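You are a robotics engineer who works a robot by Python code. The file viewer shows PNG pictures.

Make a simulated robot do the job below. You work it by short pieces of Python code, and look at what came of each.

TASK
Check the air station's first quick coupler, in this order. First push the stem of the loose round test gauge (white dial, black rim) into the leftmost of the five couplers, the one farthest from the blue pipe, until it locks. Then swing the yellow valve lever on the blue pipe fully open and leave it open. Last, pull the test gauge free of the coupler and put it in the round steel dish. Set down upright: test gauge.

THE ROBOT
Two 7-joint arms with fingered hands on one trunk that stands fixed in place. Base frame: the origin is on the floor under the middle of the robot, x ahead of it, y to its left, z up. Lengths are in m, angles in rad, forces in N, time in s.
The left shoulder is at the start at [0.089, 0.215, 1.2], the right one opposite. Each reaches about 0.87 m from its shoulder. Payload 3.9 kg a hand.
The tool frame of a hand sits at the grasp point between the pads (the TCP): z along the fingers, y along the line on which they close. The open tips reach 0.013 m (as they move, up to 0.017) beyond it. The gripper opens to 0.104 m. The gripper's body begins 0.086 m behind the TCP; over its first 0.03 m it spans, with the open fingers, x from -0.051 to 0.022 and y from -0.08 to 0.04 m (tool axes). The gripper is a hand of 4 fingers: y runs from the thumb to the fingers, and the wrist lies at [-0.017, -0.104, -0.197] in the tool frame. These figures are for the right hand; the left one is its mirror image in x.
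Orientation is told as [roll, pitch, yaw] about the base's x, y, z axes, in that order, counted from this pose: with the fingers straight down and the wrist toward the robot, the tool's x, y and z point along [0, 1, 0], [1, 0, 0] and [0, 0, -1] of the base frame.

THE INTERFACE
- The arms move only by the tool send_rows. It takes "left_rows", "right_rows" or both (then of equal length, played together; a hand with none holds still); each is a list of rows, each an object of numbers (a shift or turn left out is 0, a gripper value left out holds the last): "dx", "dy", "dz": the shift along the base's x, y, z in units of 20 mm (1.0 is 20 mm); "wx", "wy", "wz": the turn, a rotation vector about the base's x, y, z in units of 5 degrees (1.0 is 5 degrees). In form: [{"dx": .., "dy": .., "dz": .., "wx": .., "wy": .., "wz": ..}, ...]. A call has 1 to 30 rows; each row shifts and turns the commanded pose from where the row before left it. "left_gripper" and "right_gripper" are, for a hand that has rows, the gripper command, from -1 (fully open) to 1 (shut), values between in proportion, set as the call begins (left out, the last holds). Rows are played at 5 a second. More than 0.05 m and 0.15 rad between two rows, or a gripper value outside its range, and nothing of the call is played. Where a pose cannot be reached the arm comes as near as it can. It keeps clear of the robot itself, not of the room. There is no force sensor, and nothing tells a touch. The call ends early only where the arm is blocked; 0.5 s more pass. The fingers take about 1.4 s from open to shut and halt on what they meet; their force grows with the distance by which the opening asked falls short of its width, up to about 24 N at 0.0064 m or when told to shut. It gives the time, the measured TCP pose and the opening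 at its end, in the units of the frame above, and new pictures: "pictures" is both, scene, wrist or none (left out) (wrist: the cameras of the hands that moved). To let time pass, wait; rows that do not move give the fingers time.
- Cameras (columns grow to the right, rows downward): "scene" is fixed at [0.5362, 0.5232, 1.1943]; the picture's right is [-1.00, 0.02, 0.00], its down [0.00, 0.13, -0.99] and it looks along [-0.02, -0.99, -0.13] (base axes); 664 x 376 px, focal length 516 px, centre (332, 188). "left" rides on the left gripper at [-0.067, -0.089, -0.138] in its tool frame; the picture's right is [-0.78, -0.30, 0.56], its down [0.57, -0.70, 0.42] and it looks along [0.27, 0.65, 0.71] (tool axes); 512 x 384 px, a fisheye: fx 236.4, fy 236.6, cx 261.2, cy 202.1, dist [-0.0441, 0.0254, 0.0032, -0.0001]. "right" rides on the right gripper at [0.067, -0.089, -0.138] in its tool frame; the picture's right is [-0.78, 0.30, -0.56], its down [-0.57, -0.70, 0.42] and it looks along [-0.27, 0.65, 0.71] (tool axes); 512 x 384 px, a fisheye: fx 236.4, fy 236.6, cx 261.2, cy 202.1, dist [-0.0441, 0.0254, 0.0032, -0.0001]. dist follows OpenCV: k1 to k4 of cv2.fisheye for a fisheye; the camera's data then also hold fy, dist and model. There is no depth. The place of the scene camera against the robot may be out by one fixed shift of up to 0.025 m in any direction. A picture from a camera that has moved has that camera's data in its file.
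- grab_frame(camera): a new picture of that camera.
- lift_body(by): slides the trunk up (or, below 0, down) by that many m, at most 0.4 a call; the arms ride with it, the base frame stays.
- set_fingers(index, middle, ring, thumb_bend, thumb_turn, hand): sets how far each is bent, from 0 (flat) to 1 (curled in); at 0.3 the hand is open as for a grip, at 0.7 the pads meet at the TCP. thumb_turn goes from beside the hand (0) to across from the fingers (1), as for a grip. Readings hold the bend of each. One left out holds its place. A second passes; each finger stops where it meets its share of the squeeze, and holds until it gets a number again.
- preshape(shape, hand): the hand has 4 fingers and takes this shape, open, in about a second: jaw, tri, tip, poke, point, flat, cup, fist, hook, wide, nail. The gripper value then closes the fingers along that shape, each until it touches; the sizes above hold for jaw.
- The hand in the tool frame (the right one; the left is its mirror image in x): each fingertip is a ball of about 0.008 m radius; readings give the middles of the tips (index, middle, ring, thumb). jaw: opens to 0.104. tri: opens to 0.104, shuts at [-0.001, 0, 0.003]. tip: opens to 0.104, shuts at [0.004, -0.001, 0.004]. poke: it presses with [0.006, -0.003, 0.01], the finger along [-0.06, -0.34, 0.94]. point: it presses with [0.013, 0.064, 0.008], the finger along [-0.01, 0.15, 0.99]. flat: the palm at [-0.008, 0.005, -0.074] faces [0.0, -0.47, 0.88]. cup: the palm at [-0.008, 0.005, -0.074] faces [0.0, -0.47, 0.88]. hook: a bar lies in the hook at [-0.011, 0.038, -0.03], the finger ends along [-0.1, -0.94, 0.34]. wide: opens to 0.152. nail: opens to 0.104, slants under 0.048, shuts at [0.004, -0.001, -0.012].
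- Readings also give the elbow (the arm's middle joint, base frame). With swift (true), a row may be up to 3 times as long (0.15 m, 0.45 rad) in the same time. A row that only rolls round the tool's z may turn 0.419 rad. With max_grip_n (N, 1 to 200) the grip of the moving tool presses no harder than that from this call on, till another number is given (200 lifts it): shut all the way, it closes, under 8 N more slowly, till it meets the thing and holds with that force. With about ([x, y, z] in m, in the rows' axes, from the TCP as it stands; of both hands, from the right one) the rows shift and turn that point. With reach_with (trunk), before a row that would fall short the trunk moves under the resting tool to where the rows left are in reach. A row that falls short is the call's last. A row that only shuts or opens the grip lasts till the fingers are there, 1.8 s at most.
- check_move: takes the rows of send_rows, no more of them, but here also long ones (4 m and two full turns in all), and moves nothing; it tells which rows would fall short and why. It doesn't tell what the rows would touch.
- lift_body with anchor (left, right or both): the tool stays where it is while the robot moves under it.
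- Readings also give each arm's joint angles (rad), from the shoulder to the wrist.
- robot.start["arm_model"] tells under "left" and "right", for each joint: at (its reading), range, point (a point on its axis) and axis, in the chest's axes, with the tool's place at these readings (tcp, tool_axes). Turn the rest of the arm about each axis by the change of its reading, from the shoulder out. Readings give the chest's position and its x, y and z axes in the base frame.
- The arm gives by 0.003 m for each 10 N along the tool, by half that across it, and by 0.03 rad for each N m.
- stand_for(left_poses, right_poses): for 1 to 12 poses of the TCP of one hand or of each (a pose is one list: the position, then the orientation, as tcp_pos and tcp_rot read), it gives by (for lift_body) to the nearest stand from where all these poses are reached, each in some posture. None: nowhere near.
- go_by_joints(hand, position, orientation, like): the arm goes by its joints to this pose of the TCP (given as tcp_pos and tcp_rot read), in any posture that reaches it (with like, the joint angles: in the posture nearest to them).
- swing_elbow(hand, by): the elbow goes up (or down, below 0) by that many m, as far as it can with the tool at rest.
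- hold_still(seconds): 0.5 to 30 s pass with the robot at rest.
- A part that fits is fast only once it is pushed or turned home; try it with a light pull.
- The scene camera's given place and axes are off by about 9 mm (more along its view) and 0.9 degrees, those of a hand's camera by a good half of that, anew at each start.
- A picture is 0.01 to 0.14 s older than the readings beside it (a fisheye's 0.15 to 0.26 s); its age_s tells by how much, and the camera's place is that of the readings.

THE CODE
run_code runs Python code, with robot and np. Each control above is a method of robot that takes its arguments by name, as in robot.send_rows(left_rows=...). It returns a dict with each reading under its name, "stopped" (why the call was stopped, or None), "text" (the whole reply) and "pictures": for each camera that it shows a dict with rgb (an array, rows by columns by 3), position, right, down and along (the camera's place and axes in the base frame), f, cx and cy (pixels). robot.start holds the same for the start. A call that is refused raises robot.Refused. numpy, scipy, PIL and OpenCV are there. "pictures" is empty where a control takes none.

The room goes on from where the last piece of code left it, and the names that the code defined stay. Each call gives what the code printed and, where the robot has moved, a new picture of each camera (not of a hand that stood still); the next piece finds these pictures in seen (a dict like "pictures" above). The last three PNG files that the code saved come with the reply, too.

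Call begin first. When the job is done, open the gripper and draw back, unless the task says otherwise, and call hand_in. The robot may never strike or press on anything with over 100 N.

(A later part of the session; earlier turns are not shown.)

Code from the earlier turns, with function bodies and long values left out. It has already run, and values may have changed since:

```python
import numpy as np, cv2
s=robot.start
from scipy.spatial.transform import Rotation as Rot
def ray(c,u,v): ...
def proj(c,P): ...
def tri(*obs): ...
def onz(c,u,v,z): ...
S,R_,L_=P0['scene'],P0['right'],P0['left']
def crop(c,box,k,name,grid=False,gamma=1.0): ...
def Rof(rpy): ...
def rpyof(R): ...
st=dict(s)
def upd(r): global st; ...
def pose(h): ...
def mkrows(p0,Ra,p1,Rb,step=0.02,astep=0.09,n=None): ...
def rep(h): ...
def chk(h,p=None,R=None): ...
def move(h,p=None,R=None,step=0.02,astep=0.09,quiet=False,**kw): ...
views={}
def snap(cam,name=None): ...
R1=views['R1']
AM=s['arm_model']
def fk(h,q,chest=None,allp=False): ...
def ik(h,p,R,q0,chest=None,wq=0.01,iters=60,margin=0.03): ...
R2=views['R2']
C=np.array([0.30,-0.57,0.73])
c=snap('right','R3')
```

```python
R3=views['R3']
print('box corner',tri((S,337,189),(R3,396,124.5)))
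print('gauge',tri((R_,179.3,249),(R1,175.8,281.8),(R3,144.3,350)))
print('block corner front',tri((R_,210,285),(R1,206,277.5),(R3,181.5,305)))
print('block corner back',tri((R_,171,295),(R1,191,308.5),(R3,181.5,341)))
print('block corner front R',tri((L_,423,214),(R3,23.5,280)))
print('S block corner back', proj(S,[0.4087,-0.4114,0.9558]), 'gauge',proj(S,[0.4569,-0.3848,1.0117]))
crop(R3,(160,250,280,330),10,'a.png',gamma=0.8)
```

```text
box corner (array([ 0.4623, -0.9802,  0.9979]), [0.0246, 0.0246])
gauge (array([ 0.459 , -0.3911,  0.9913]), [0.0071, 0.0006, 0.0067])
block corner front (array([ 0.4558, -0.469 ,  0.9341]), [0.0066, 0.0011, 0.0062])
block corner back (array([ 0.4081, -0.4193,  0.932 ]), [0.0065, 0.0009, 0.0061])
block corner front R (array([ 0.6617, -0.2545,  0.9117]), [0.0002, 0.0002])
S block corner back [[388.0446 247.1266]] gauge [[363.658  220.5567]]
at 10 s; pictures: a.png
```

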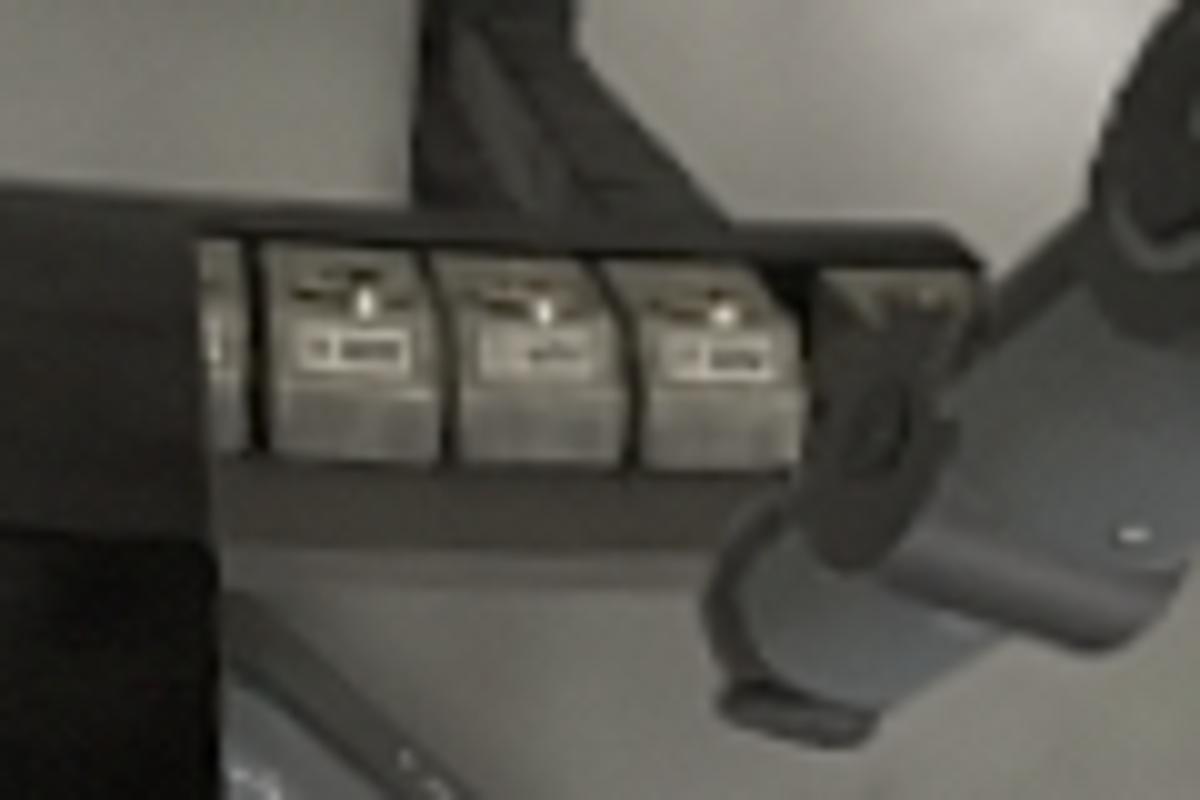

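```python
def simcam(p,Rt):
    cam=dict(R2);p=np.array(p)
    cam['position']=p+Rt@[0.067,-0.089,-0.138];cam['right']=Rt@[-0.78,0.30,-0.56];cam['down']=Rt@[-0.57,-0.70,0.42];cam['along']=Rt@[-0.27,0.65,0.71]
    return cam
U=np.array([0.70,0.714,0]);N=np.array([0.714,-0.70,0]);Z=np.array([0,0,1.])
def W(u,n,z): return u*U+n*N+z*Z
def UN(p): p=np.array(p); return np.stack([p@U,p@N,p@Z],-1)
C=np.array([0.295,-0.57,0.72]);print(UN(C))
for rpy,p in [([0,0.8,-0.8],W(-0.2,0.72,0.88)),([0,0.9,-1.0],W(-0.2,0.72,0.82)),([0,0.9,-0.8],W(-0.2,0.70,0.80)),([0,1.0,-1.1],W(-0.22,0.70,0.8)),([0,1.1,-0.9],W(-0.22,0.70,0.8))]:
    Rt=Rof(rpy);cam=simcam(p,Rt)
    q,e=ik('right',p,Rt,st['right_joint angles'])
    print(rpy,p,'cam',UN(cam['position']),proj(cam,C),q,round(e,4),UN(fk('right',q,None,True)[2][[3,5]]).ravel())
```

```text
[-0.2005  0.6096  0.72  ]
[0, 0.8, -0.8] [ 0.3741 -0.6468  0.88  ] cam [-0.1339  0.7585  1.04  ] [[200.064  261.9465]] [ 0.1823  1.4865 -0.3066  1.1548  1.6201 -1.5574  0.4532] 0.0 [-0.2771  0.4443  1.1482 -0.2184  0.7876  1.0918]
[0, 0.9, -1.0] [ 0.3741 -0.6468  0.82  ] cam [-0.1464  0.7862  0.9755] [[217.3981 279.8348]] [ 0.3488  1.2977 -0.4076  0.8584  1.5491 -1.59    0.4909] 0.0 [-0.2399  0.4594  1.1047 -0.2362  0.8029  1.0239]
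[0, 0.9, -0.8] [ 0.3598 -0.6328  0.8   ] cam [-0.1343  0.7543  0.9555] [[208.9101 271.1851]] [ 0.2636  1.3066 -0.4095  0.9859  1.54   -1.5485  0.3807] 0.0 [-0.2525  0.4507  1.1003 -0.219   0.7884  1.0039]
[0, 1.0, -1.1] [ 0.3458 -0.6471  0.8   ] cam [-0.1781  0.7857  0.9495] [[217.8129 266.6522]] [ 0.3764  1.2416 -0.4221  0.6874  1.5783 -1.6379  0.4553] 0.0 [-0.2287  0.4615  1.0923 -0.2706  0.7977  0.994 ]
[0, 1.1, -0.9] [ 0.3458 -0.6471  0.8   ] cam [-0.1637  0.7901  0.9419] [[209.6932 250.4733]] [ 0.5866  1.1766 -0.6359  0.5008  1.5568 -1.7461  0.2119] 0.0227 [-0.1868  0.4796  1.0947 -0.2435  0.8132  0.9947]
at 10 s; pictures: none, as the robot has not moved
```

```python
move('right',W(-0.17,0.74,1.0),Rof([0,0.8,-0.8]))
c=snap('right','R4'); c['pose']=pose('right')
move('right',W(-0.18,0.73,0.86),Rof([0,0.8,-0.8]))
c=snap('right','R5'); c['pose']=pose('right')
crop(views['R4'],(0,0,512,384),2,'a.png',gamma=0.7)
crop(views['R5'],(0,0,512,384),2,'b.png',gamma=0.7)
crop(views['R5'],(90,180,260,340),6,'c.png',gamma=0.8)
```

```text
right t 11.9 pos [0.4077, -0.6406, 1.0005] rot [0.001, 0.795, -0.795] w 0.1038 stop None 
   q [0.466, 1.539, -0.318, 1.098, 1.585, -1.817, 0.478] elbow [0.1515, -0.5015, 1.1796]
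right t 14.1 pos [0.3958, -0.6378, 0.8609] rot [0.0, 0.801, -0.8] w 0.1038 stop None 
   q [0.302, 1.407, -0.38, 1.087, 1.552, -1.564, 0.459] elbow [0.1449, -0.5034, 1.1309]
at 14 s; pictures: scene, right, a.png, b.png, c.png
```

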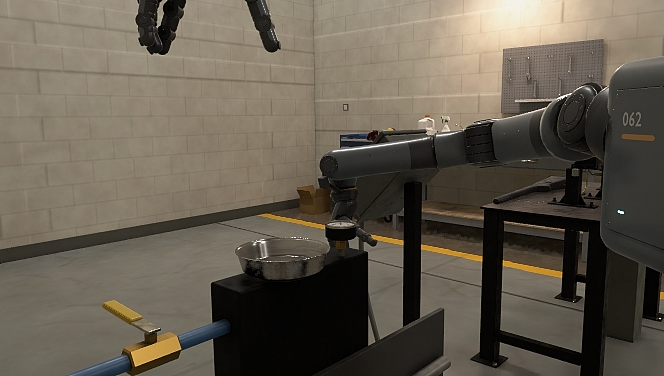

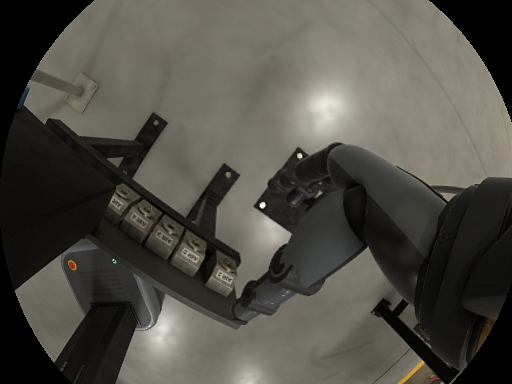

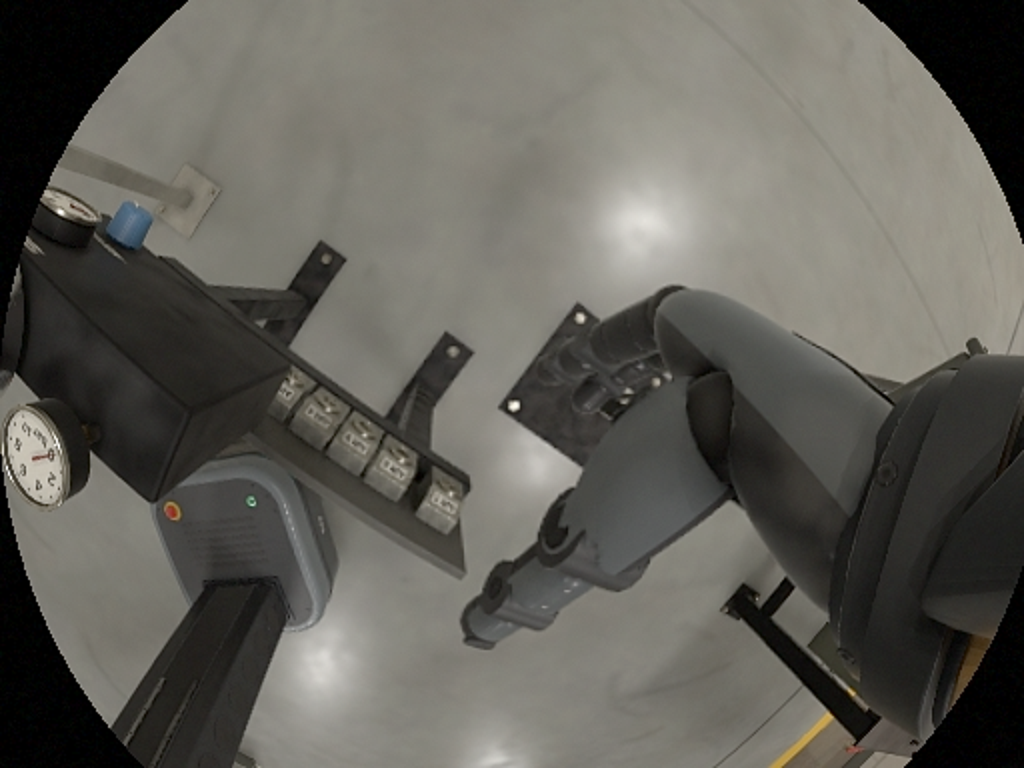

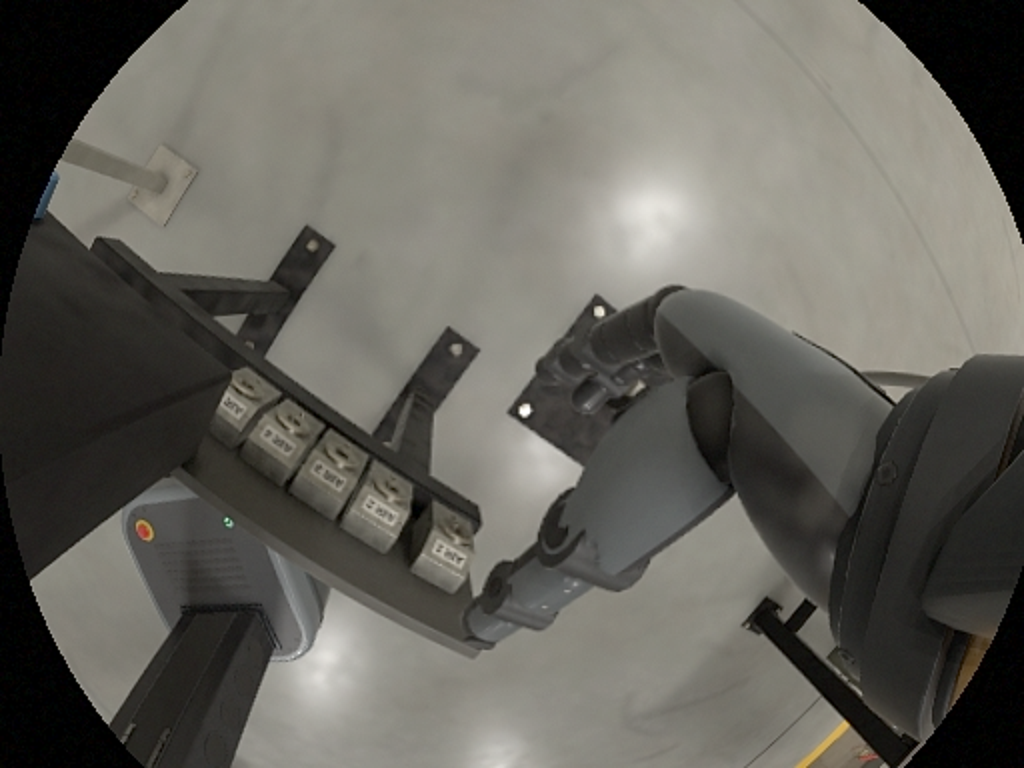

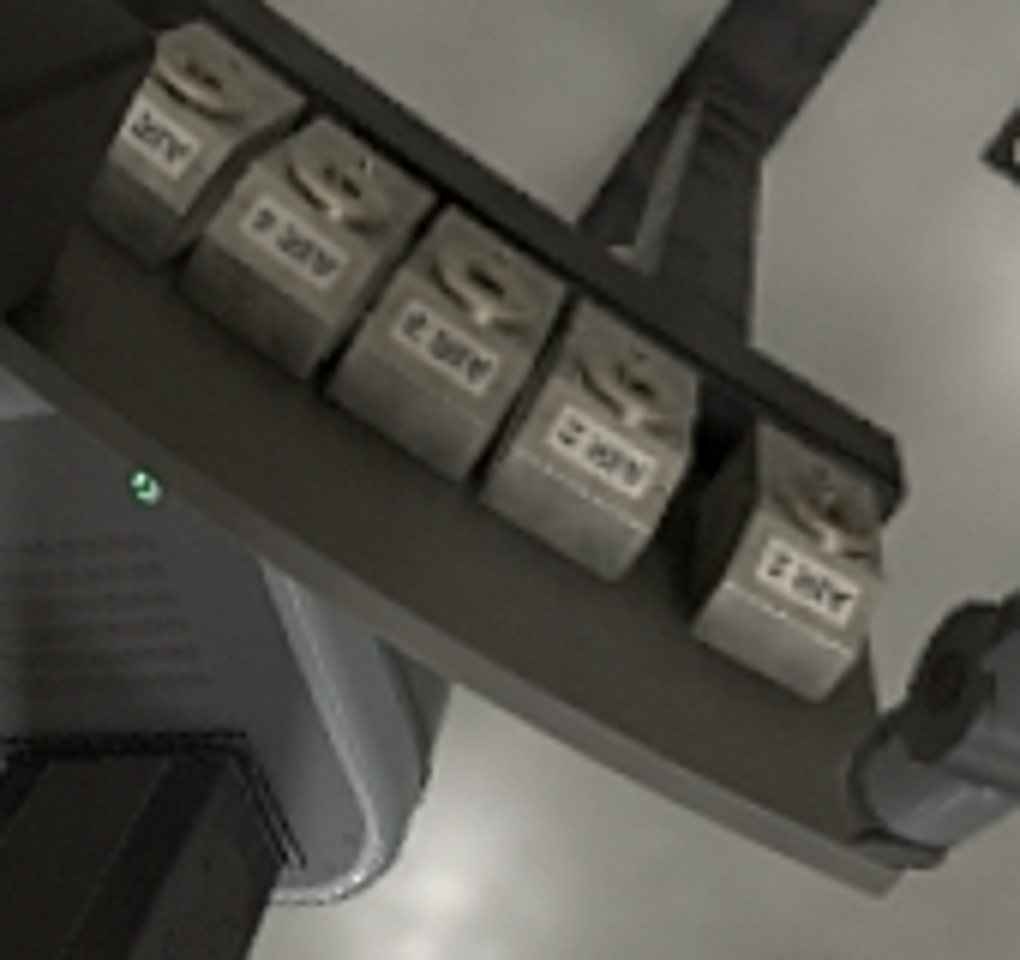

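```python
R4,R5=views['R4'],views['R5']
crop(R4,(190,220,250,300),12,'a.png',gamma=0.8)
crop(R5,(190,240,250,320),12,'b.png',gamma=0.8)
p,e=tri((R4,223.5,244),(R5,228,262.5));print(UN(p),e)
p,e=tri((R4,222,252),(R5,224.5,276.5));print(UN(p),e)
p,e=tri((R4,231,289),(R5,237.5,329),(R1,250.5,351));print('plate',UN(p),e)
```

```text
[-0.2517  0.5921  0.5744] [0.0022, 0.0022]
[-0.2408  0.5944  0.6465] [0.0001, 0.0001]
plate [-0.2759  0.5687  0.7454] [0.0005, 0.0003, 0.0003]
at 14 s; pictures: a.png, b.png
```

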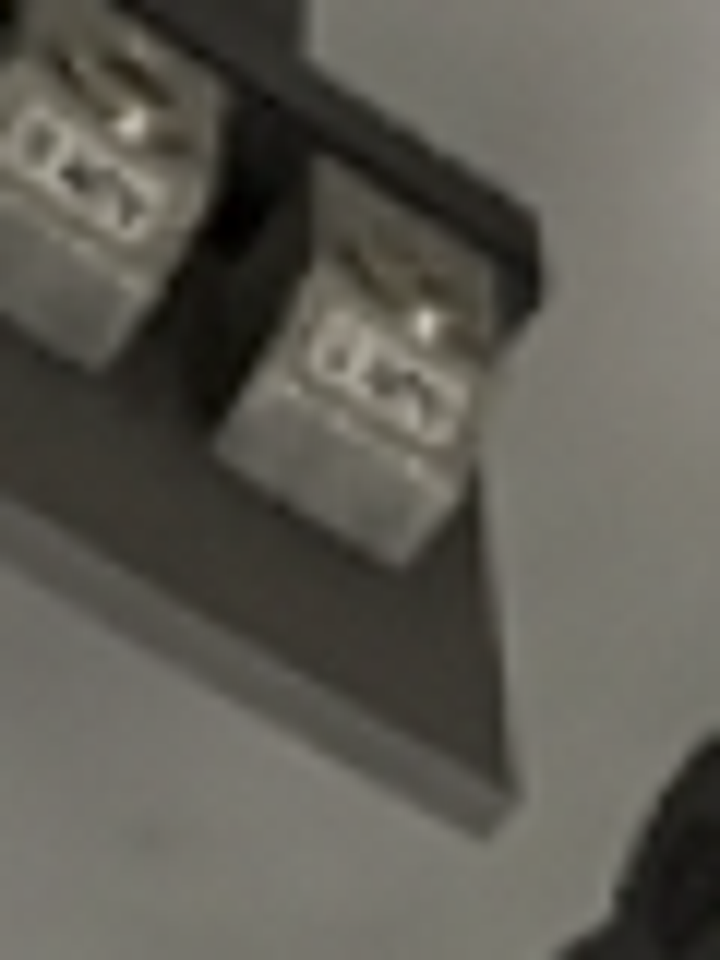

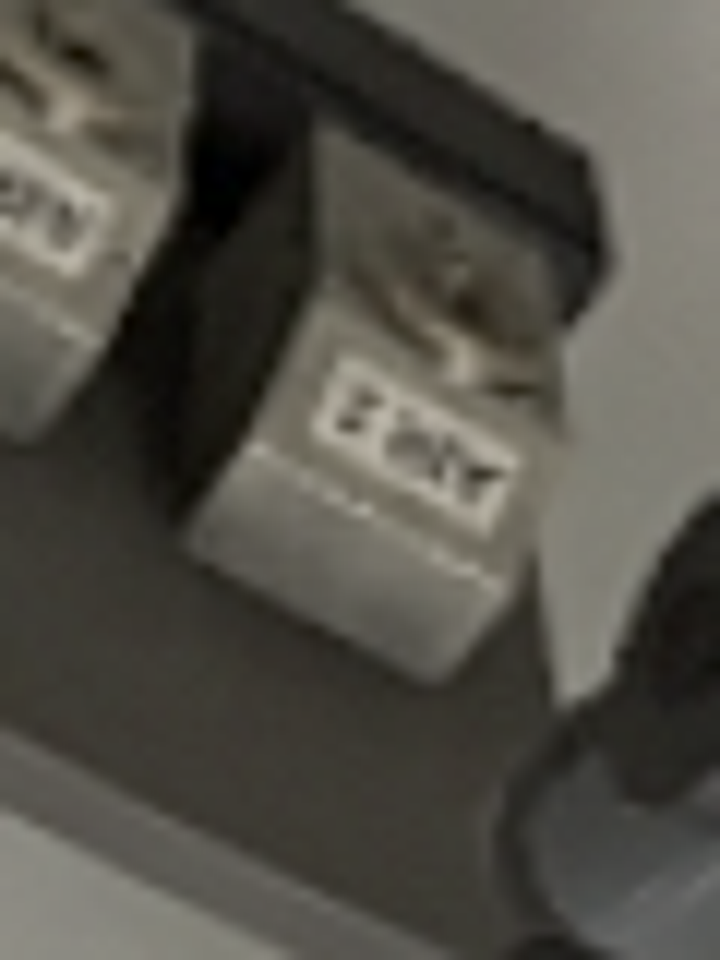

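```python
C=W(-0.243,0.60,0.62)
ch=np.array(st['chest position'])
for dz,rpy,p in [(-0.15,[0,0.8,-0.8],W(-0.2,0.73,0.71)),(-0.15,[0,0.9,-0.8],W(-0.2,0.72,0.66)),(-0.2,[0,1.0,-0.8],W(-0.22,0.70,0.64)),(-0.2,[0,1.0,-0.6],W(-0.24,0.69,0.63)),(-0.2,[0,1.1,-0.7],W(-0.24,0.68,0.65))]:
    Rt=Rof(rpy);cam=simcam(p,Rt)
    q,e=ik('right',p,Rt,st['right_joint angles'],ch+[0,0,dz])
    print(rpy,p,'cam',UN(cam['position']),proj(cam,C),q,round(e,4),UN(fk('right',q,ch+[0,0,dz],True)[2][[3,5]]).ravel())
r=upd(robot.lift_body(by=-0.15));rep('right');rep('left');print(st['chest position'])
c=snap('right','R6'); c['pose']=pose('right')
crop(c,(130,180,300,340),6,'c.png',gamma=0.8)
```

```text
[0, 0.8, -0.8] [ 0.3812 -0.6538  0.71  ] cam [-0.1339  0.7685  0.87  ] [[217.8032 311.4995]] [ 0.2843  1.4151 -0.3743  1.0411  1.5616 -1.5568  0.4025] 0.0 [-0.2594  0.4521  0.9805 -0.2184  0.7976  0.9218]
[0, 0.9, -0.8] [ 0.3741 -0.6468  0.66  ] cam [-0.1343  0.7742  0.8155] [[225.262  323.3375]] [ 0.4319  1.2534 -0.4783  0.7914  1.4892 -1.5938  0.2911] 0.0 [-0.2209  0.4656  0.9475 -0.2189  0.8084  0.8639]
[0, 1.0, -0.8] [ 0.3458 -0.6471  0.64  ] cam [-0.1546  0.7695  0.7895] [[220.5337 311.2958]] [ 0.4099  1.3083 -0.464   0.8016  1.5483 -1.7162  0.2663] 0.0 [-0.2316  0.4638  0.9096 -0.2394  0.8083  0.834 ]
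[0, 1.0, -0.6] [ 0.3247 -0.6544  0.63  ] cam [-0.1621  0.7451  0.7795] [[191.8459 295.934 ]] [ 0.3472  1.3292 -0.4755  0.8754  1.5305 -1.6844  0.1065] 0.0 [-0.2425  0.4577  0.9092 -0.2375  0.8     0.824 ]
[0, 1.1, -0.7] [ 0.3175 -0.6474  0.65  ] cam [-0.1669  0.7572  0.7919] [[210.8796 275.4829]] [ 0.4243  1.3103 -0.4998  0.7688  1.5451 -1.8084  0.1435] 0.0 [-0.2299  0.4649  0.9105 -0.2471  0.8085  0.8322]
right t 16.5 pos [0.3961, -0.6384, 0.7121] rot [0.0, 0.801, -0.8] w 0.1038 stop None 
   q [0.312, 1.424, -0.414, 1.091, 1.58, -1.552, 0.461] elbow [0.1423, -0.5034, 0.9847]
left t 16.5 pos [0.6043, -0.0461, 1.1157] rot [0.001, -0.001, -0.001] w 0.1036 stop None 
   q [1.986, 0.653, -1.157, 1.082, -1.747, 1.59, -2.29] elbow [0.3423, 0.2488, 1.1896]
[-0.0004, -0.0007, 1.0219]
at 17 s; pictures: scene, right, left, c.png
```

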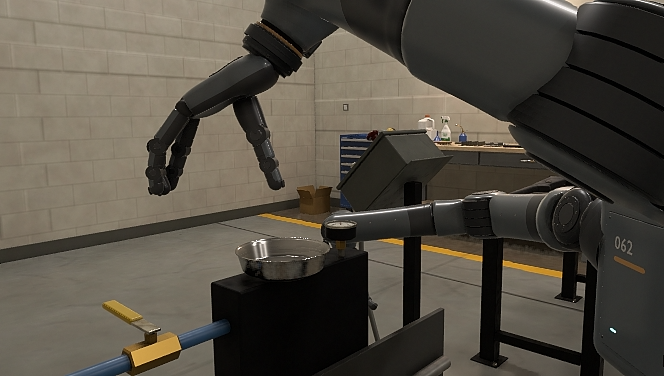

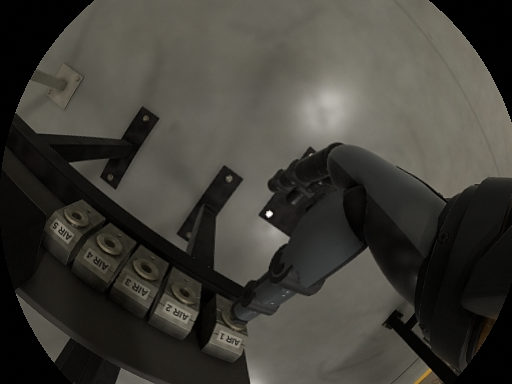

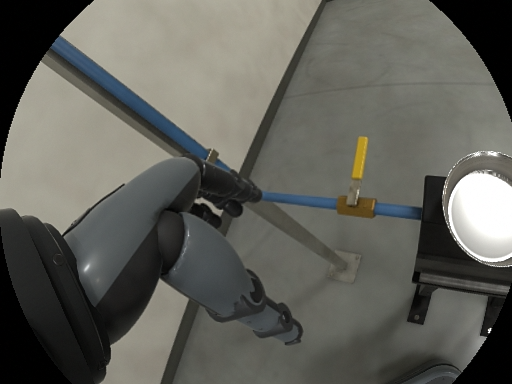

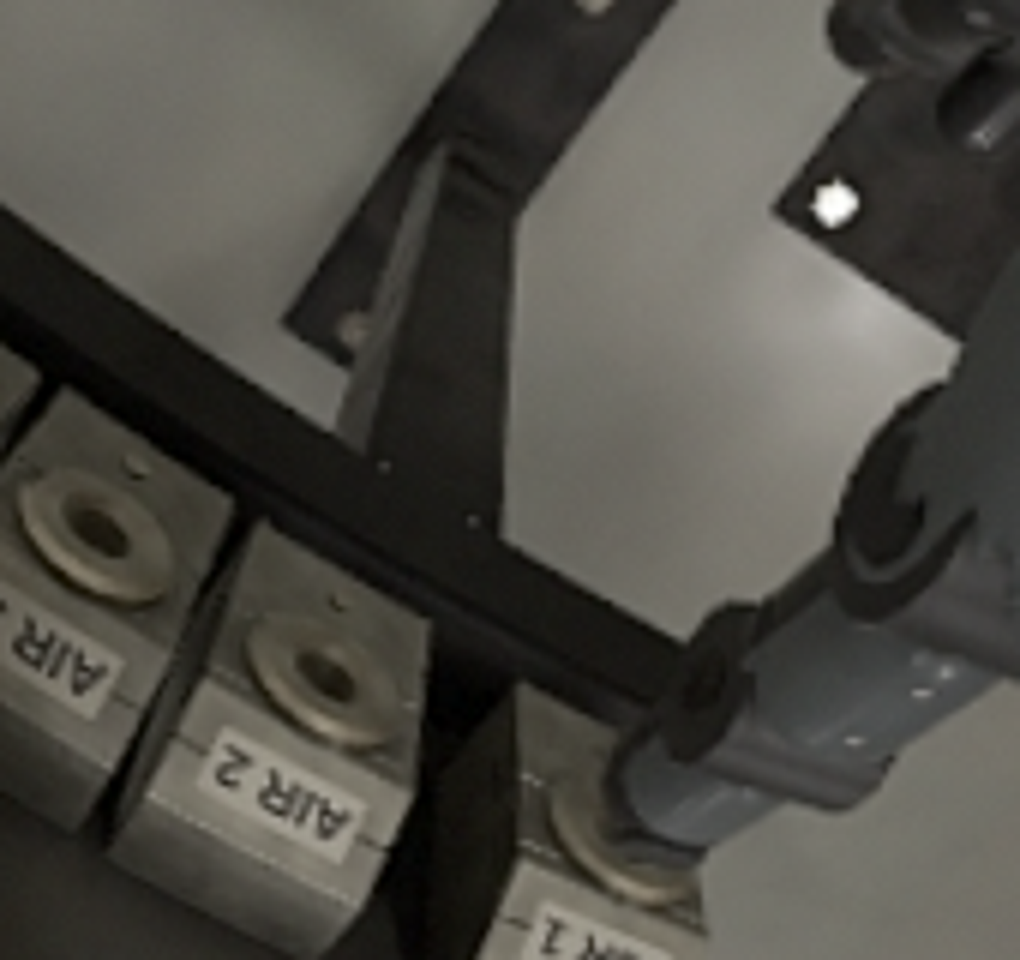

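```python
def look(name,p,rpy,h='right'):
    move(h,p,Rof(rpy) if len(np.shape(rpy))==1 else rpy)
    c=snap(h,name); c['pose']=pose(h); return c
c=look('R7',W(-0.24,0.70,0.69),[0,1.0,-0.6])
crop(c,(60,190,260,350),5,'a.png',gamma=0.7)
c=look('R8',W(-0.24,0.695,0.63),[0,1.05,-0.55])
crop(c,(60,190,260,350),5,'b.png',gamma=0.7)
```

```text
right t 17.8 pos [0.3308, -0.6604, 0.688] rot [0.005, 1.001, -0.599] w 0.1038 stop None 
   q [0.426, 1.312, -0.513, 0.799, 1.515, -1.707, 0.077] elbow [0.1684, -0.4913, 0.9631]
right t 18.8 pos [0.3291, -0.6595, 0.643] rot [0.002, 1.044, -0.558] w 0.1038 stop None 
   q [0.728, 1.101, -0.929, 0.312, 1.602, -1.625, -0.173] elbow [0.2399, -0.45, 0.9372]
at 19 s; pictures: scene, right, a.png, b.png
```

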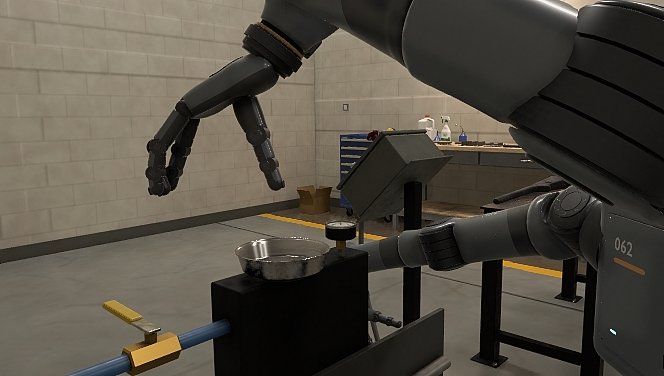

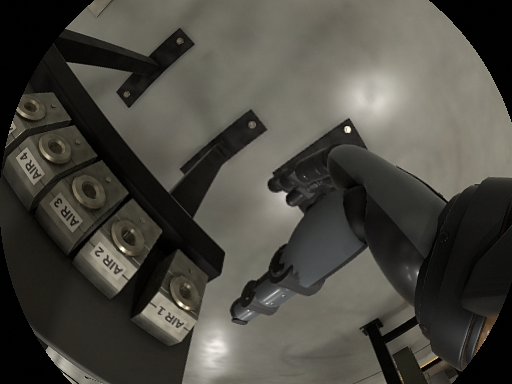

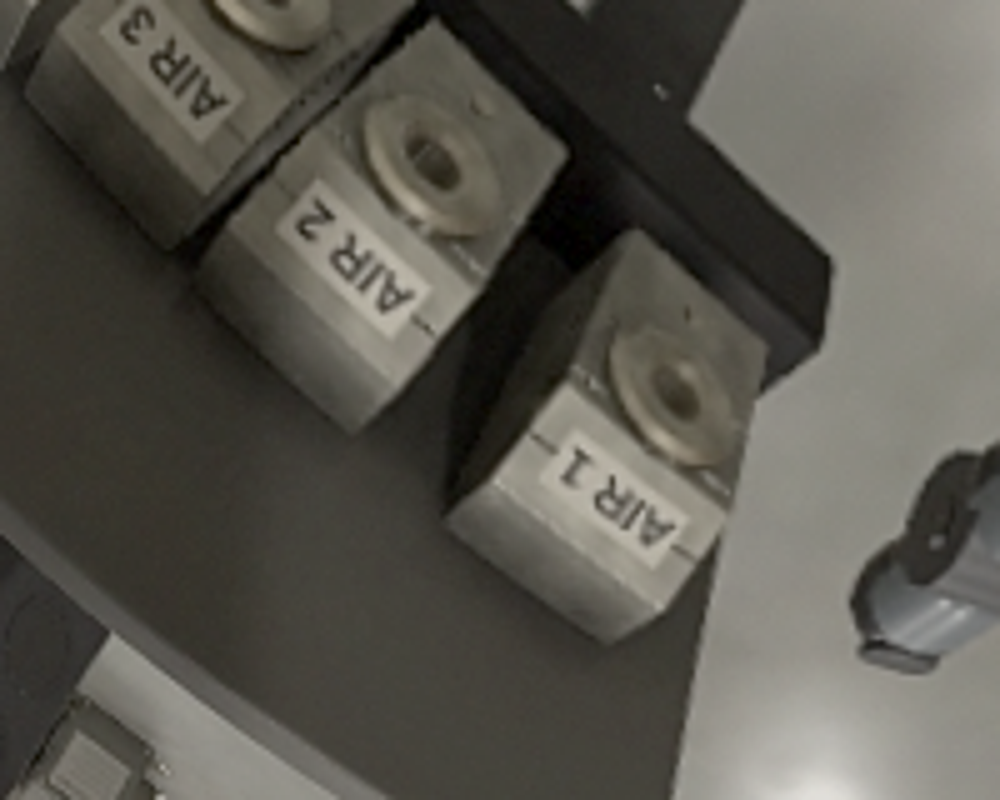

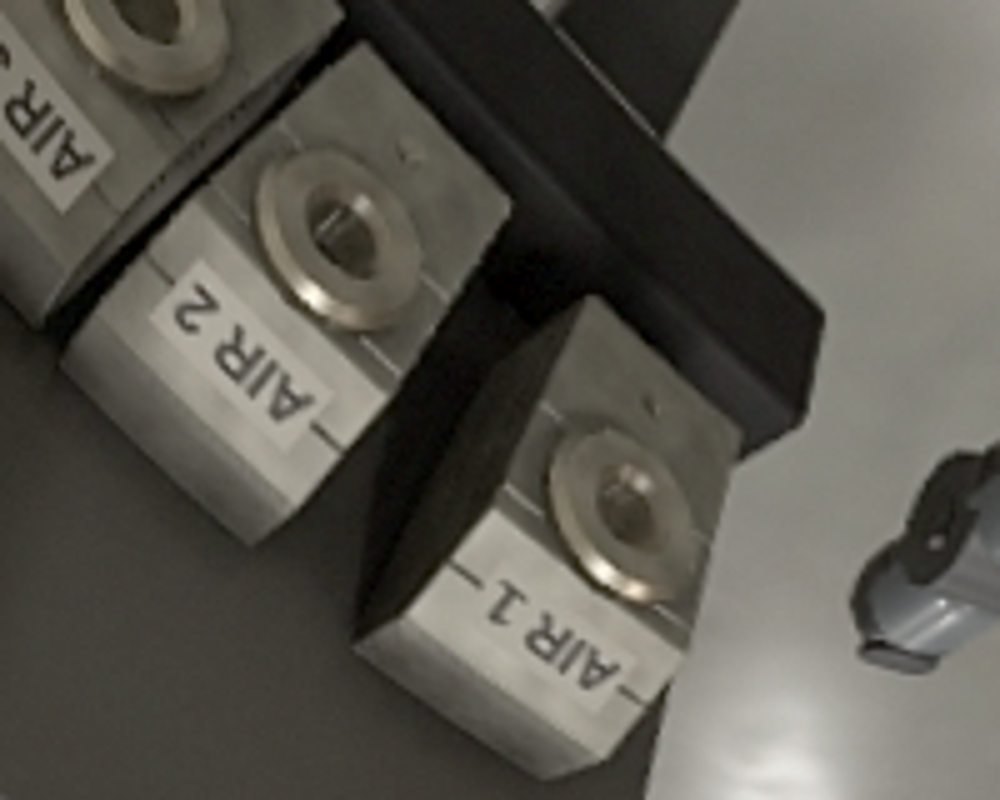

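```python
move('right',W(-0.22,0.72,0.74),Rof([0,0.8,-0.8]))
BOX={'block':([-0.015,0.58,0.62],[0.29,0.66,0.935]),'plate':([-0.28,0.53,0.5],[0.25,0.575,0.75]),'coup':([-0.265,0.57,0.57],[0.0,0.61,0.68]),
     'cbox':([-0.70,0.73,0.87],[-0.385,1.0,1.16]),'post':([-0.56,0.80,0],[-0.51,0.86,1.0]),'dish':([0.085,0.54,0.93],[0.24,0.70,0.975])}
def bdist(P,b):
    lo,hi=np.array(b[0]),np.array(b[1]); return np.linalg.norm(np.maximum(np.maximum(lo-P,P-hi),0),axis=-1)
def clear(h,q,chest,boxes=BOX):
    t,Rt,pts,ax=fk(h,q,chest,True); sg=1 if h=='right' else -1
    segs=[(pts[1],pts[3],0.06),(pts[3],pts[5],0.05),(pts[5],t+Rt@[-0.012*sg,-0.03,-0.11],0.045),(t+Rt@[0.067*sg,-0.089,-0.138],t+Rt@[0.05*sg,-0.095,-0.16],0.025)]
    best=(9,None)
    for k,(a,b,r) in enumerate(segs):
        P=UN(np.linspace(a,b,12))
        for nm,bx in boxes.items():
            d=bdist(P,bx).min()-r
            if d<best[0]:best=(round(float(d),3),(k,nm))
    return best
def Rins(th,sg,phi):
    # stem dir in tool: a=(sg*sin th,0,cos th) ; world -N ; phi=0: hand from above
    a=np.array([sg*np.sin(th),0,np.cos(th)]); b=np.array([-sg*np.cos(th),0,np.sin(th)])
    A=np.array([a,b,np.cross(a,b)]).T
    aw=-N/np.linalg.norm(N); bw=Rot.from_rotvec(aw*phi).apply(-Z)
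    return np.array([aw,bw,np.cross(aw,bw)]).T@A.T
rng=np.random.default_rng(0)
rg=np.array(AM['right']['range'])
def lim(h,q): rg=np.array(AM[h]['range']); return np.minimum(q-rg[:,0],rg[:,1]-q).min()
import time
t0=time.time()
for sg in(-1,1):
  for th in (45,60,75):
    for phi in (-60,-30,0,30,60):
      best=None
      Rt=Rins(np.radians(th),sg,np.radians(phi)); p=W(-0.243,0.68,0.62)
      for cz in (0.9,1.0):
        for k in range(4):
            q0=np.array([0.3,1.2,-0.4,1.1,1.5,-1.4,0.5])+rng.normal(0,1,7)*[0.2,0.3,0.4,0.2,0.8,0.3,1.2]
            q,e=ik('right',p,Rt,q0,[0,0,cz],iters=25)
            if e<1e-3:
                c=clear('right',q,[0,0,cz]); sc=min(c[0]*5,lim('right',q),q[3]-0.4)
                if best is None or sc>best[0]: best=(round(sc,2),cz,q.round(2),c,UN(fk('right',q,[0,0,cz],True)[2][5]).round(2))
      print(sg,th,phi,best)
print(time.time()-t0)
```

```text
right t 20.6 pos [0.3614, -0.6589, 0.7405] rot [-0.007, 0.798, -0.804] w 0.1038 stop None 
   q [0.323, 1.639, -0.628, 1.147, 1.836, -1.457, 0.398] elbow [0.1263, -0.5063, 1.0349]
-1 45 -60 (np.float64(-0.04), 0.9, array([ 0.7 ,  1.33, -0.95,  0.36,  1.93, -1.98,  0.88]), (0.038, (1, 'plate')), array([-0.32,  0.81,  0.79]))
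-1 45 -30 (np.float64(0.2), 1.0, array([ 0.66,  1.25, -1.14,  0.6 ,  1.73, -1.77,  1.3 ]), (0.085, (1, 'plate')), array([-0.23,  0.81,  0.8 ]))
-1 45 0 (np.float64(0.16), 0.9, array([ 1.31,  1.4 , -2.11,  1.01,  1.91, -1.85,  1.73]), (0.077, (1, 'plate')), array([-0.14,  0.81,  0.77]))
-1 45 30 (np.float64(0.03), 0.9, array([ 1.26,  1.04, -2.48,  0.77,  2.  , -1.98,  1.91]), (0.019, (1, 'block')), array([-0.08,  0.81,  0.7 ]))
-1 45 60 None
-1 60 -60 (0.14, 0.9, array([-0.09,  1.47, -0.02,  0.96,  1.92, -1.81,  1.32]), (0.027, (1, 'cbox')), array([-0.35,  0.76,  0.8 ]))
-1 60 -30 (0.39, 1.0, array([ 0.23,  1.51, -0.71,  1.13,  1.73, -1.56,  1.67]), (0.077, (2, 'coup')), array([-0.24,  0.76,  0.83]))
-1 60 0 (np.float64(0.2), 1.0, array([ 0.47,  1.41, -0.97,  1.19,  1.38, -1.81,  2.05]), (0.077, (2, 'coup')), array([-0.14,  0.76,  0.8 ]))
-1 60 30 (np.float64(0.11), 0.9, array([ 1.42,  1.32, -2.31,  1.26,  1.71, -1.9 ,  2.29]), (0.028, (1, 'block')), array([-0.06,  0.76,  0.72]))
-1 60 60 None
-1 75 -60 (0.1, 0.9, array([-0.62,  1.48,  0.41,  1.25,  2.02, -1.53,  1.55]), (0.019, (1, 'cbox')), array([-0.36,  0.71,  0.81]))
-1 75 -30 (0.28, 0.9, array([-0.55,  2.16, -0.28,  1.48,  2.31, -1.14,  1.76]), (0.055, (2, 'coup')), array([-0.25,  0.71,  0.84]))
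-1 75 0 (0.28, 1.0, array([ 0.68,  1.65, -1.39,  1.54,  1.47, -1.48,  2.36]), (0.055, (2, 'coup')), array([-0.14,  0.71,  0.81]))
-1 75 30 (np.float64(0.06), 1.0, array([ 0.65,  1.33, -1.35,  1.32,  1.14, -1.95,  2.53]), (0.014, (1, 'block')), array([-0.06,  0.71,  0.74]))
-1 75 60 (-0.15, 1.0, array([ 0.95,  0.81, -2.31,  0.74,  1.58, -1.97,  2.55]), (-0.031, (1, 'plate')), array([-0.02,  0.71,  0.63]))
1 45 -60 None
1 45 -30 None
1 45 0 None
1 45 30 None
1 45 60 (np.float64(0.04), 0.9, array([ 0.71,  1.27, -0.87,  0.68,  1.58, -1.97, -0.69]), (0.031, (1, 'plate')), array([-0.19,  0.83,  0.77]))
1 60 -60 None
1 60 -30 None
1 60 0 (np.float64(0.03), 0.9, array([ 0.44,  1.35, -0.28,  0.48,  2.02, -1.98, -1.39]), (0.03, (1, 'plate')), array([-0.35,  0.79,  0.78]))
1 60 30 (np.float64(0.37), 1.0, array([ 0.47,  1.35, -0.8 ,  0.77,  1.96, -1.58, -1.11]), (0.09, (1, 'plate')), array([-0.25,  0.79,  0.81]))
1 60 60 (0.42, 1.0, array([ 0.65,  1.31, -1.14,  0.92,  1.67, -1.58, -0.7 ]), (0.084, (1, 'plate')), array([-0.16,  0.79,  0.79]))
1 75 -60 None
1 75 -30 None
1 75 0 (0.12, 0.9, array([-0.23,  1.32,  0.4 ,  1.09,  1.97, -1.72, -1.27]), (0.025, (1, 'cbox')), array([-0.35,  0.75,  0.81]))
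1 75 30 (0.32, 0.9, array([-0.28,  1.58,  0.09,  1.37,  1.84, -1.53, -0.96]), (0.063, (3, 'plate')), array([-0.24,  0.75,  0.83]))
1 75 60 (0.27, 0.9, array([ 0.4 ,  1.68, -0.8 ,  1.49,  1.59, -1.58, -0.63]), (0.054, (3, 'plate')), array([-0.13,  0.75,  0.8 ]))
3.639145851135254
at 21 s; pictures: scene, right
```

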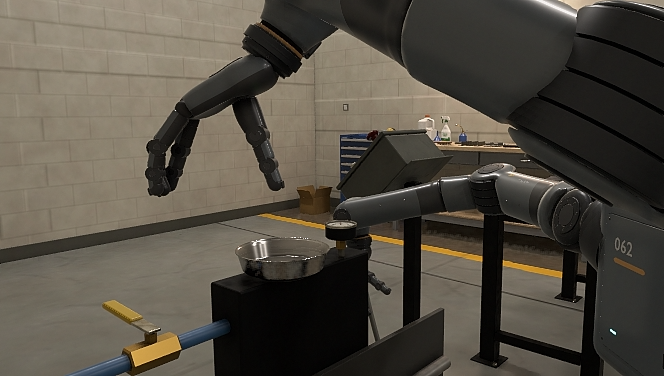

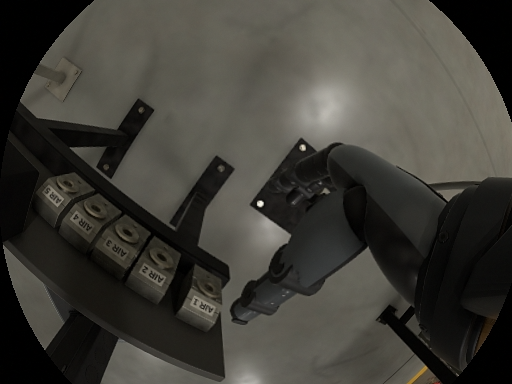

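```python
c=snap('right','R9'); c['pose']=pose('right')
def Rpick(th,sg,az):
    a=np.array([sg*np.sin(th),0,np.cos(th)]); b=np.array([-sg*np.cos(th),0,np.sin(th)])
    A=np.array([a,b,np.cross(a,b)]).T
    aw=-Z; bw=np.array([np.cos(az),np.sin(az),0])
    return np.array([aw,bw,np.cross(aw,bw)]).T@A.T
for th in (55,60):
  for nm,p in (('gauge',np.array([0.459,-0.39,0.985])),('dish',W(0.165,0.62,0.99))):
    for az in (-90,-60,-30,0,30,60,90):
      best=None
      Rt=Rpick(np.radians(th),1,np.radians(az))
      for cz in (1.0,1.1,1.2,1.3):
        for k in range(3):
            q0=np.array([0.3,1.2,-0.4,1.5,1.5,-1.,-0.8])+rng.normal(0,1,7)*[0.2,0.3,0.4,0.2,0.5,0.3,0.6]
            q,e=ik('right',p,Rt,q0,[0,0,cz],iters=25)
            if e<1e-3:
                c=clear('right',q,[0,0,cz]); sc=min(c[0]*8,lim('right',q),q[3]-0.4)
                if best is None or sc>best[0]: best=(round(float(sc),2),cz,q.round(2),c,UN(fk('right',q,[0,0,cz],True)[2][5]).round(2))
      print(th,nm,az,best)
```

```text
55 gauge -90 (0.32, 1.3, array([-0.12,  0.81, -0.51,  2.12, -0.48, -1.52,  0.4 ]), (0.04, (2, 'dish')), array([0.08, 0.42, 1.11]))
55 gauge -60 (0.27, 1.3, array([-0.48,  0.95, -0.26,  2.25, -0.43, -0.85,  0.21]), (0.055, (2, 'dish')), array([-0.02,  0.43,  1.11]))
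55 gauge -30 (0.44, 1.3, array([ 0.76,  1.94, -1.68,  2.07, -1.45, -0.48,  1.82]), (0.079, (2, 'dish')), array([-0.1 ,  0.48,  1.11]))
55 gauge 0 (0.42, 1.3, array([-0.36,  1.96, -0.61,  2.09,  0.91,  0.59, -0.86]), (0.081, (2, 'block')), array([-0.14,  0.57,  1.11]))
55 gauge 30 (0.49, 1.3, array([-0.21,  0.87,  0.35,  1.74,  1.99, -1.52, -2.51]), (0.082, (2, 'block')), array([-0.13,  0.66,  1.11]))
55 gauge 60 (0.18, 1.2, array([ 0.21,  1.38, -0.12,  1.45,  2.48, -1.83, -2.81]), (0.079, (2, 'block')), array([-0.08,  0.74,  1.11]))
55 gauge 90 None
55 dish -90 (0.34, 1.3, array([ 0.29,  0.62, -0.68,  1.8 , -0.44, -1.62,  0.38]), (0.043, (2, 'dish')), array([0.2 , 0.44, 1.12]))
55 dish -60 (0.34, 1.3, array([ 0.31,  1.19, -0.94,  2.08, -0.25, -1.13,  0.55]), (0.043, (2, 'dish')), array([0.11, 0.45, 1.12]))
55 dish -30 (0.34, 1.3, array([-0.22,  0.72, -0.2 ,  2.14,  0.3 , -0.63, -0.78]), (0.043, (2, 'dish')), array([0.03, 0.5 , 1.12]))
55 dish 0 (0.34, 1.3, array([ 0.63,  1.68, -1.34,  2.03,  0.87,  0.27, -0.78]), (0.043, (2, 'dish')), array([-0.02,  0.58,  1.12]))
55 dish 30 (0.34, 1.3, array([ 0.13,  1.03, -0.07,  1.63,  2.07, -1.24, -2.46]), (0.043, (2, 'dish')), array([-0.01,  0.68,  1.12]))
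55 dish 60 (0.22, 1.2, array([ 0.63,  1.14, -0.36,  1.27,  2.32, -1.79, -2.67]), (0.043, (2, 'dish')), array([0.04, 0.76, 1.12]))
55 dish 90 None
60 gauge -90 (0.27, 1.3, array([ 0.04,  1.03, -0.74,  2.12, -0.4 , -1.63,  0.59]), (0.034, (2, 'dish')), array([0.09, 0.41, 1.1 ]))
60 gauge -60 (0.28, 1.3, array([-0.24,  1.46, -0.65,  2.23, -0.55, -1.02,  0.78]), (0.05, (2, 'dish')), array([-0.01,  0.42,  1.1 ]))
60 gauge -30 (0.31, 1.3, array([-0.71,  0.96, -0.03,  2.21, -0.02, -0.18, -0.4 ]), (0.076, (2, 'dish')), array([-0.1 ,  0.47,  1.1 ]))
60 gauge 0 (0.42, 1.3, array([-0.34,  1.93, -0.64,  2.1 ,  0.98,  0.64, -1.01]), (0.075, (2, 'block')), array([-0.14,  0.56,  1.1 ]))
60 gauge 30 (0.52, 1.2, array([-0.28,  1.01,  0.51,  1.85,  2.2 , -1.49, -2.43]), (0.076, (2, 'block')), array([-0.14,  0.66,  1.1 ]))
60 gauge 60 (0.1, 1.2, array([ 0.15,  1.22,  0.07,  1.43,  2.39, -1.91, -2.78]), (0.072, (2, 'block')), array([-0.09,  0.74,  1.1 ]))
60 gauge 90 None
60 dish -90 (0.28, 1.3, array([ 0.33,  0.63, -0.75,  1.77, -0.48, -1.65,  0.39]), (0.035, (2, 'dish')), array([0.21, 0.43, 1.1 ]))
60 dish -60 (0.3, 1.2, array([ 0.07,  0.76, -0.42,  2.21, -0.28, -1.26, -0.12]), (0.037, (2, 'dish')), array([0.11, 0.44, 1.1 ]))
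60 dish -30 (0.28, 1.3, array([-0.25,  0.66, -0.21,  2.13,  0.18, -0.55, -0.81]), (0.035, (2, 'dish')), array([0.02, 0.49, 1.1 ]))
60 dish 0 (0.29, 1.0, array([-0.19,  1.5 ,  0.56,  2.17,  1.96, -0.78, -1.46]), (0.036, (2, 'dish')), array([-0.02,  0.58,  1.1 ]))
60 dish 30 (0.3, 1.0, array([ 0.35,  1.28,  0.27,  1.76,  2.28, -1.4 , -1.99]), (0.037, (2, 'dish')), array([-0.02,  0.68,  1.1 ]))
60 dish 60 (0.21, 1.2, array([ 0.59,  1.11, -0.3 ,  1.25,  2.33, -1.8 , -2.73]), (0.035, (2, 'dish')), array([0.03, 0.76, 1.1 ]))
60 dish 90 None
at 21 s; pictures: none, as the robot has not moved
```

```python
RI=Rins(np.radians(60),1,np.radians(45));print(rpyof(RI))
r=chk('right',W(-0.243,0.71,0.71),RI)
c=look('R10',W(-0.243,0.71,0.71),RI)
print(clear('right',st['right_joint angles'],st['chest position']))
crop(c,(0,0,512,384),2,'a.png',gamma=0.7)
r=chk('right',W(-0.243,0.70,0.625),RI)
```

```text
[0.5236 0.7854 0.7953]
every row is in reach
right fingertips at the last pose, as now bent (base frame): [[0.357, -0.632, 0.669], [0.365, -0.651, 0.66], [0.377, -0.671, 0.654], [0.304, -0.702, 0.75]]
right t 24.0 pos [0.336, -0.6718, 0.7094] rot [0.519, 0.783, 0.792] w 0.1038 stop None 
   q [0.576, 1.326, -0.686, 0.785, 1.604, -1.772, -0.929] elbow [0.1887, -0.4886, 0.9743]
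(0.128, (1, 'cbox'))
every row is in reach
right fingertips at the last pose, as now bent (base frame): [[0.351, -0.623, 0.586], [0.36, -0.643, 0.576], [0.372, -0.663, 0.57], [0.299, -0.693, 0.667]]
at 24 s; pictures: scene, right, a.png
```

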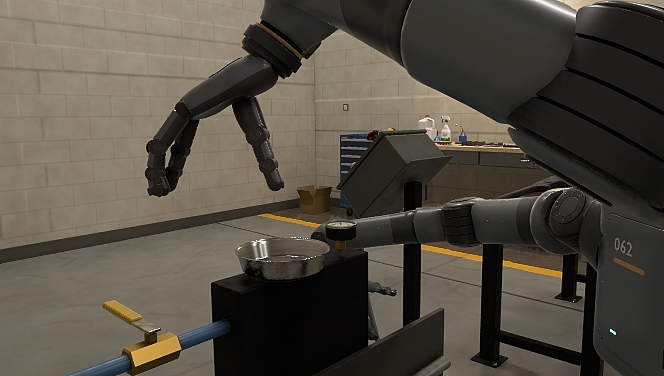

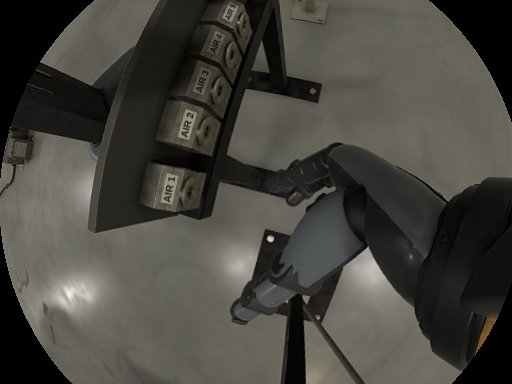

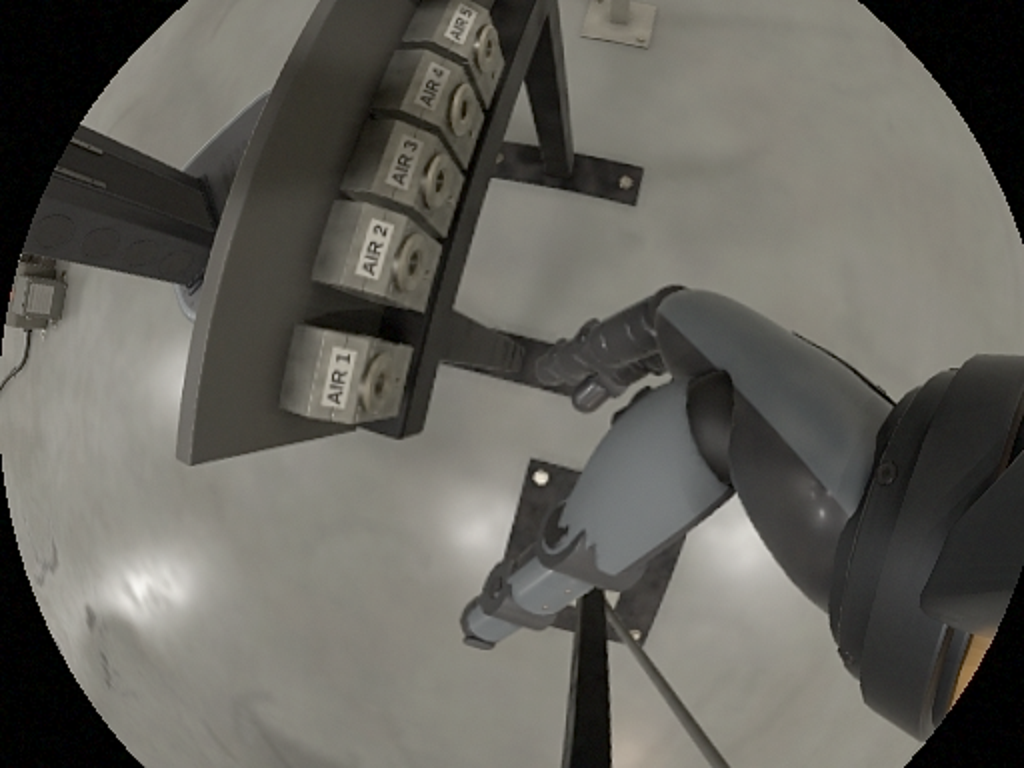

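```python
c=look('R11',W(-0.243,0.70,0.635),RI)
crop(c,(0,0,512,384),2,'a.png',gamma=0.7)
c=look('R12',W(-0.235,0.685,0.635),Rins(np.radians(60),1,np.radians(60)))
crop(c,(0,0,512,384),2,'b.png',gamma=0.7)
```

```text
right t 25.2 pos [0.3289, -0.6619, 0.6352] rot [0.527, 0.79, 0.798] w 0.1038 stop None 
   q [0.586, 1.161, -0.724, 0.597, 1.534, -1.669, -1.002] elbow [0.2118, -0.4651, 0.9368]
right t 26.3 pos [0.3245, -0.6487, 0.6348] rot [0.521, 1.045, 0.794] w 0.1038 stop None 
   q [0.543, 1.197, -0.834, 0.836, 1.445, -1.676, -0.719] elbow [0.1997, -0.4722, 0.9366]
at 26 s; pictures: scene, right, a.png, b.png
```

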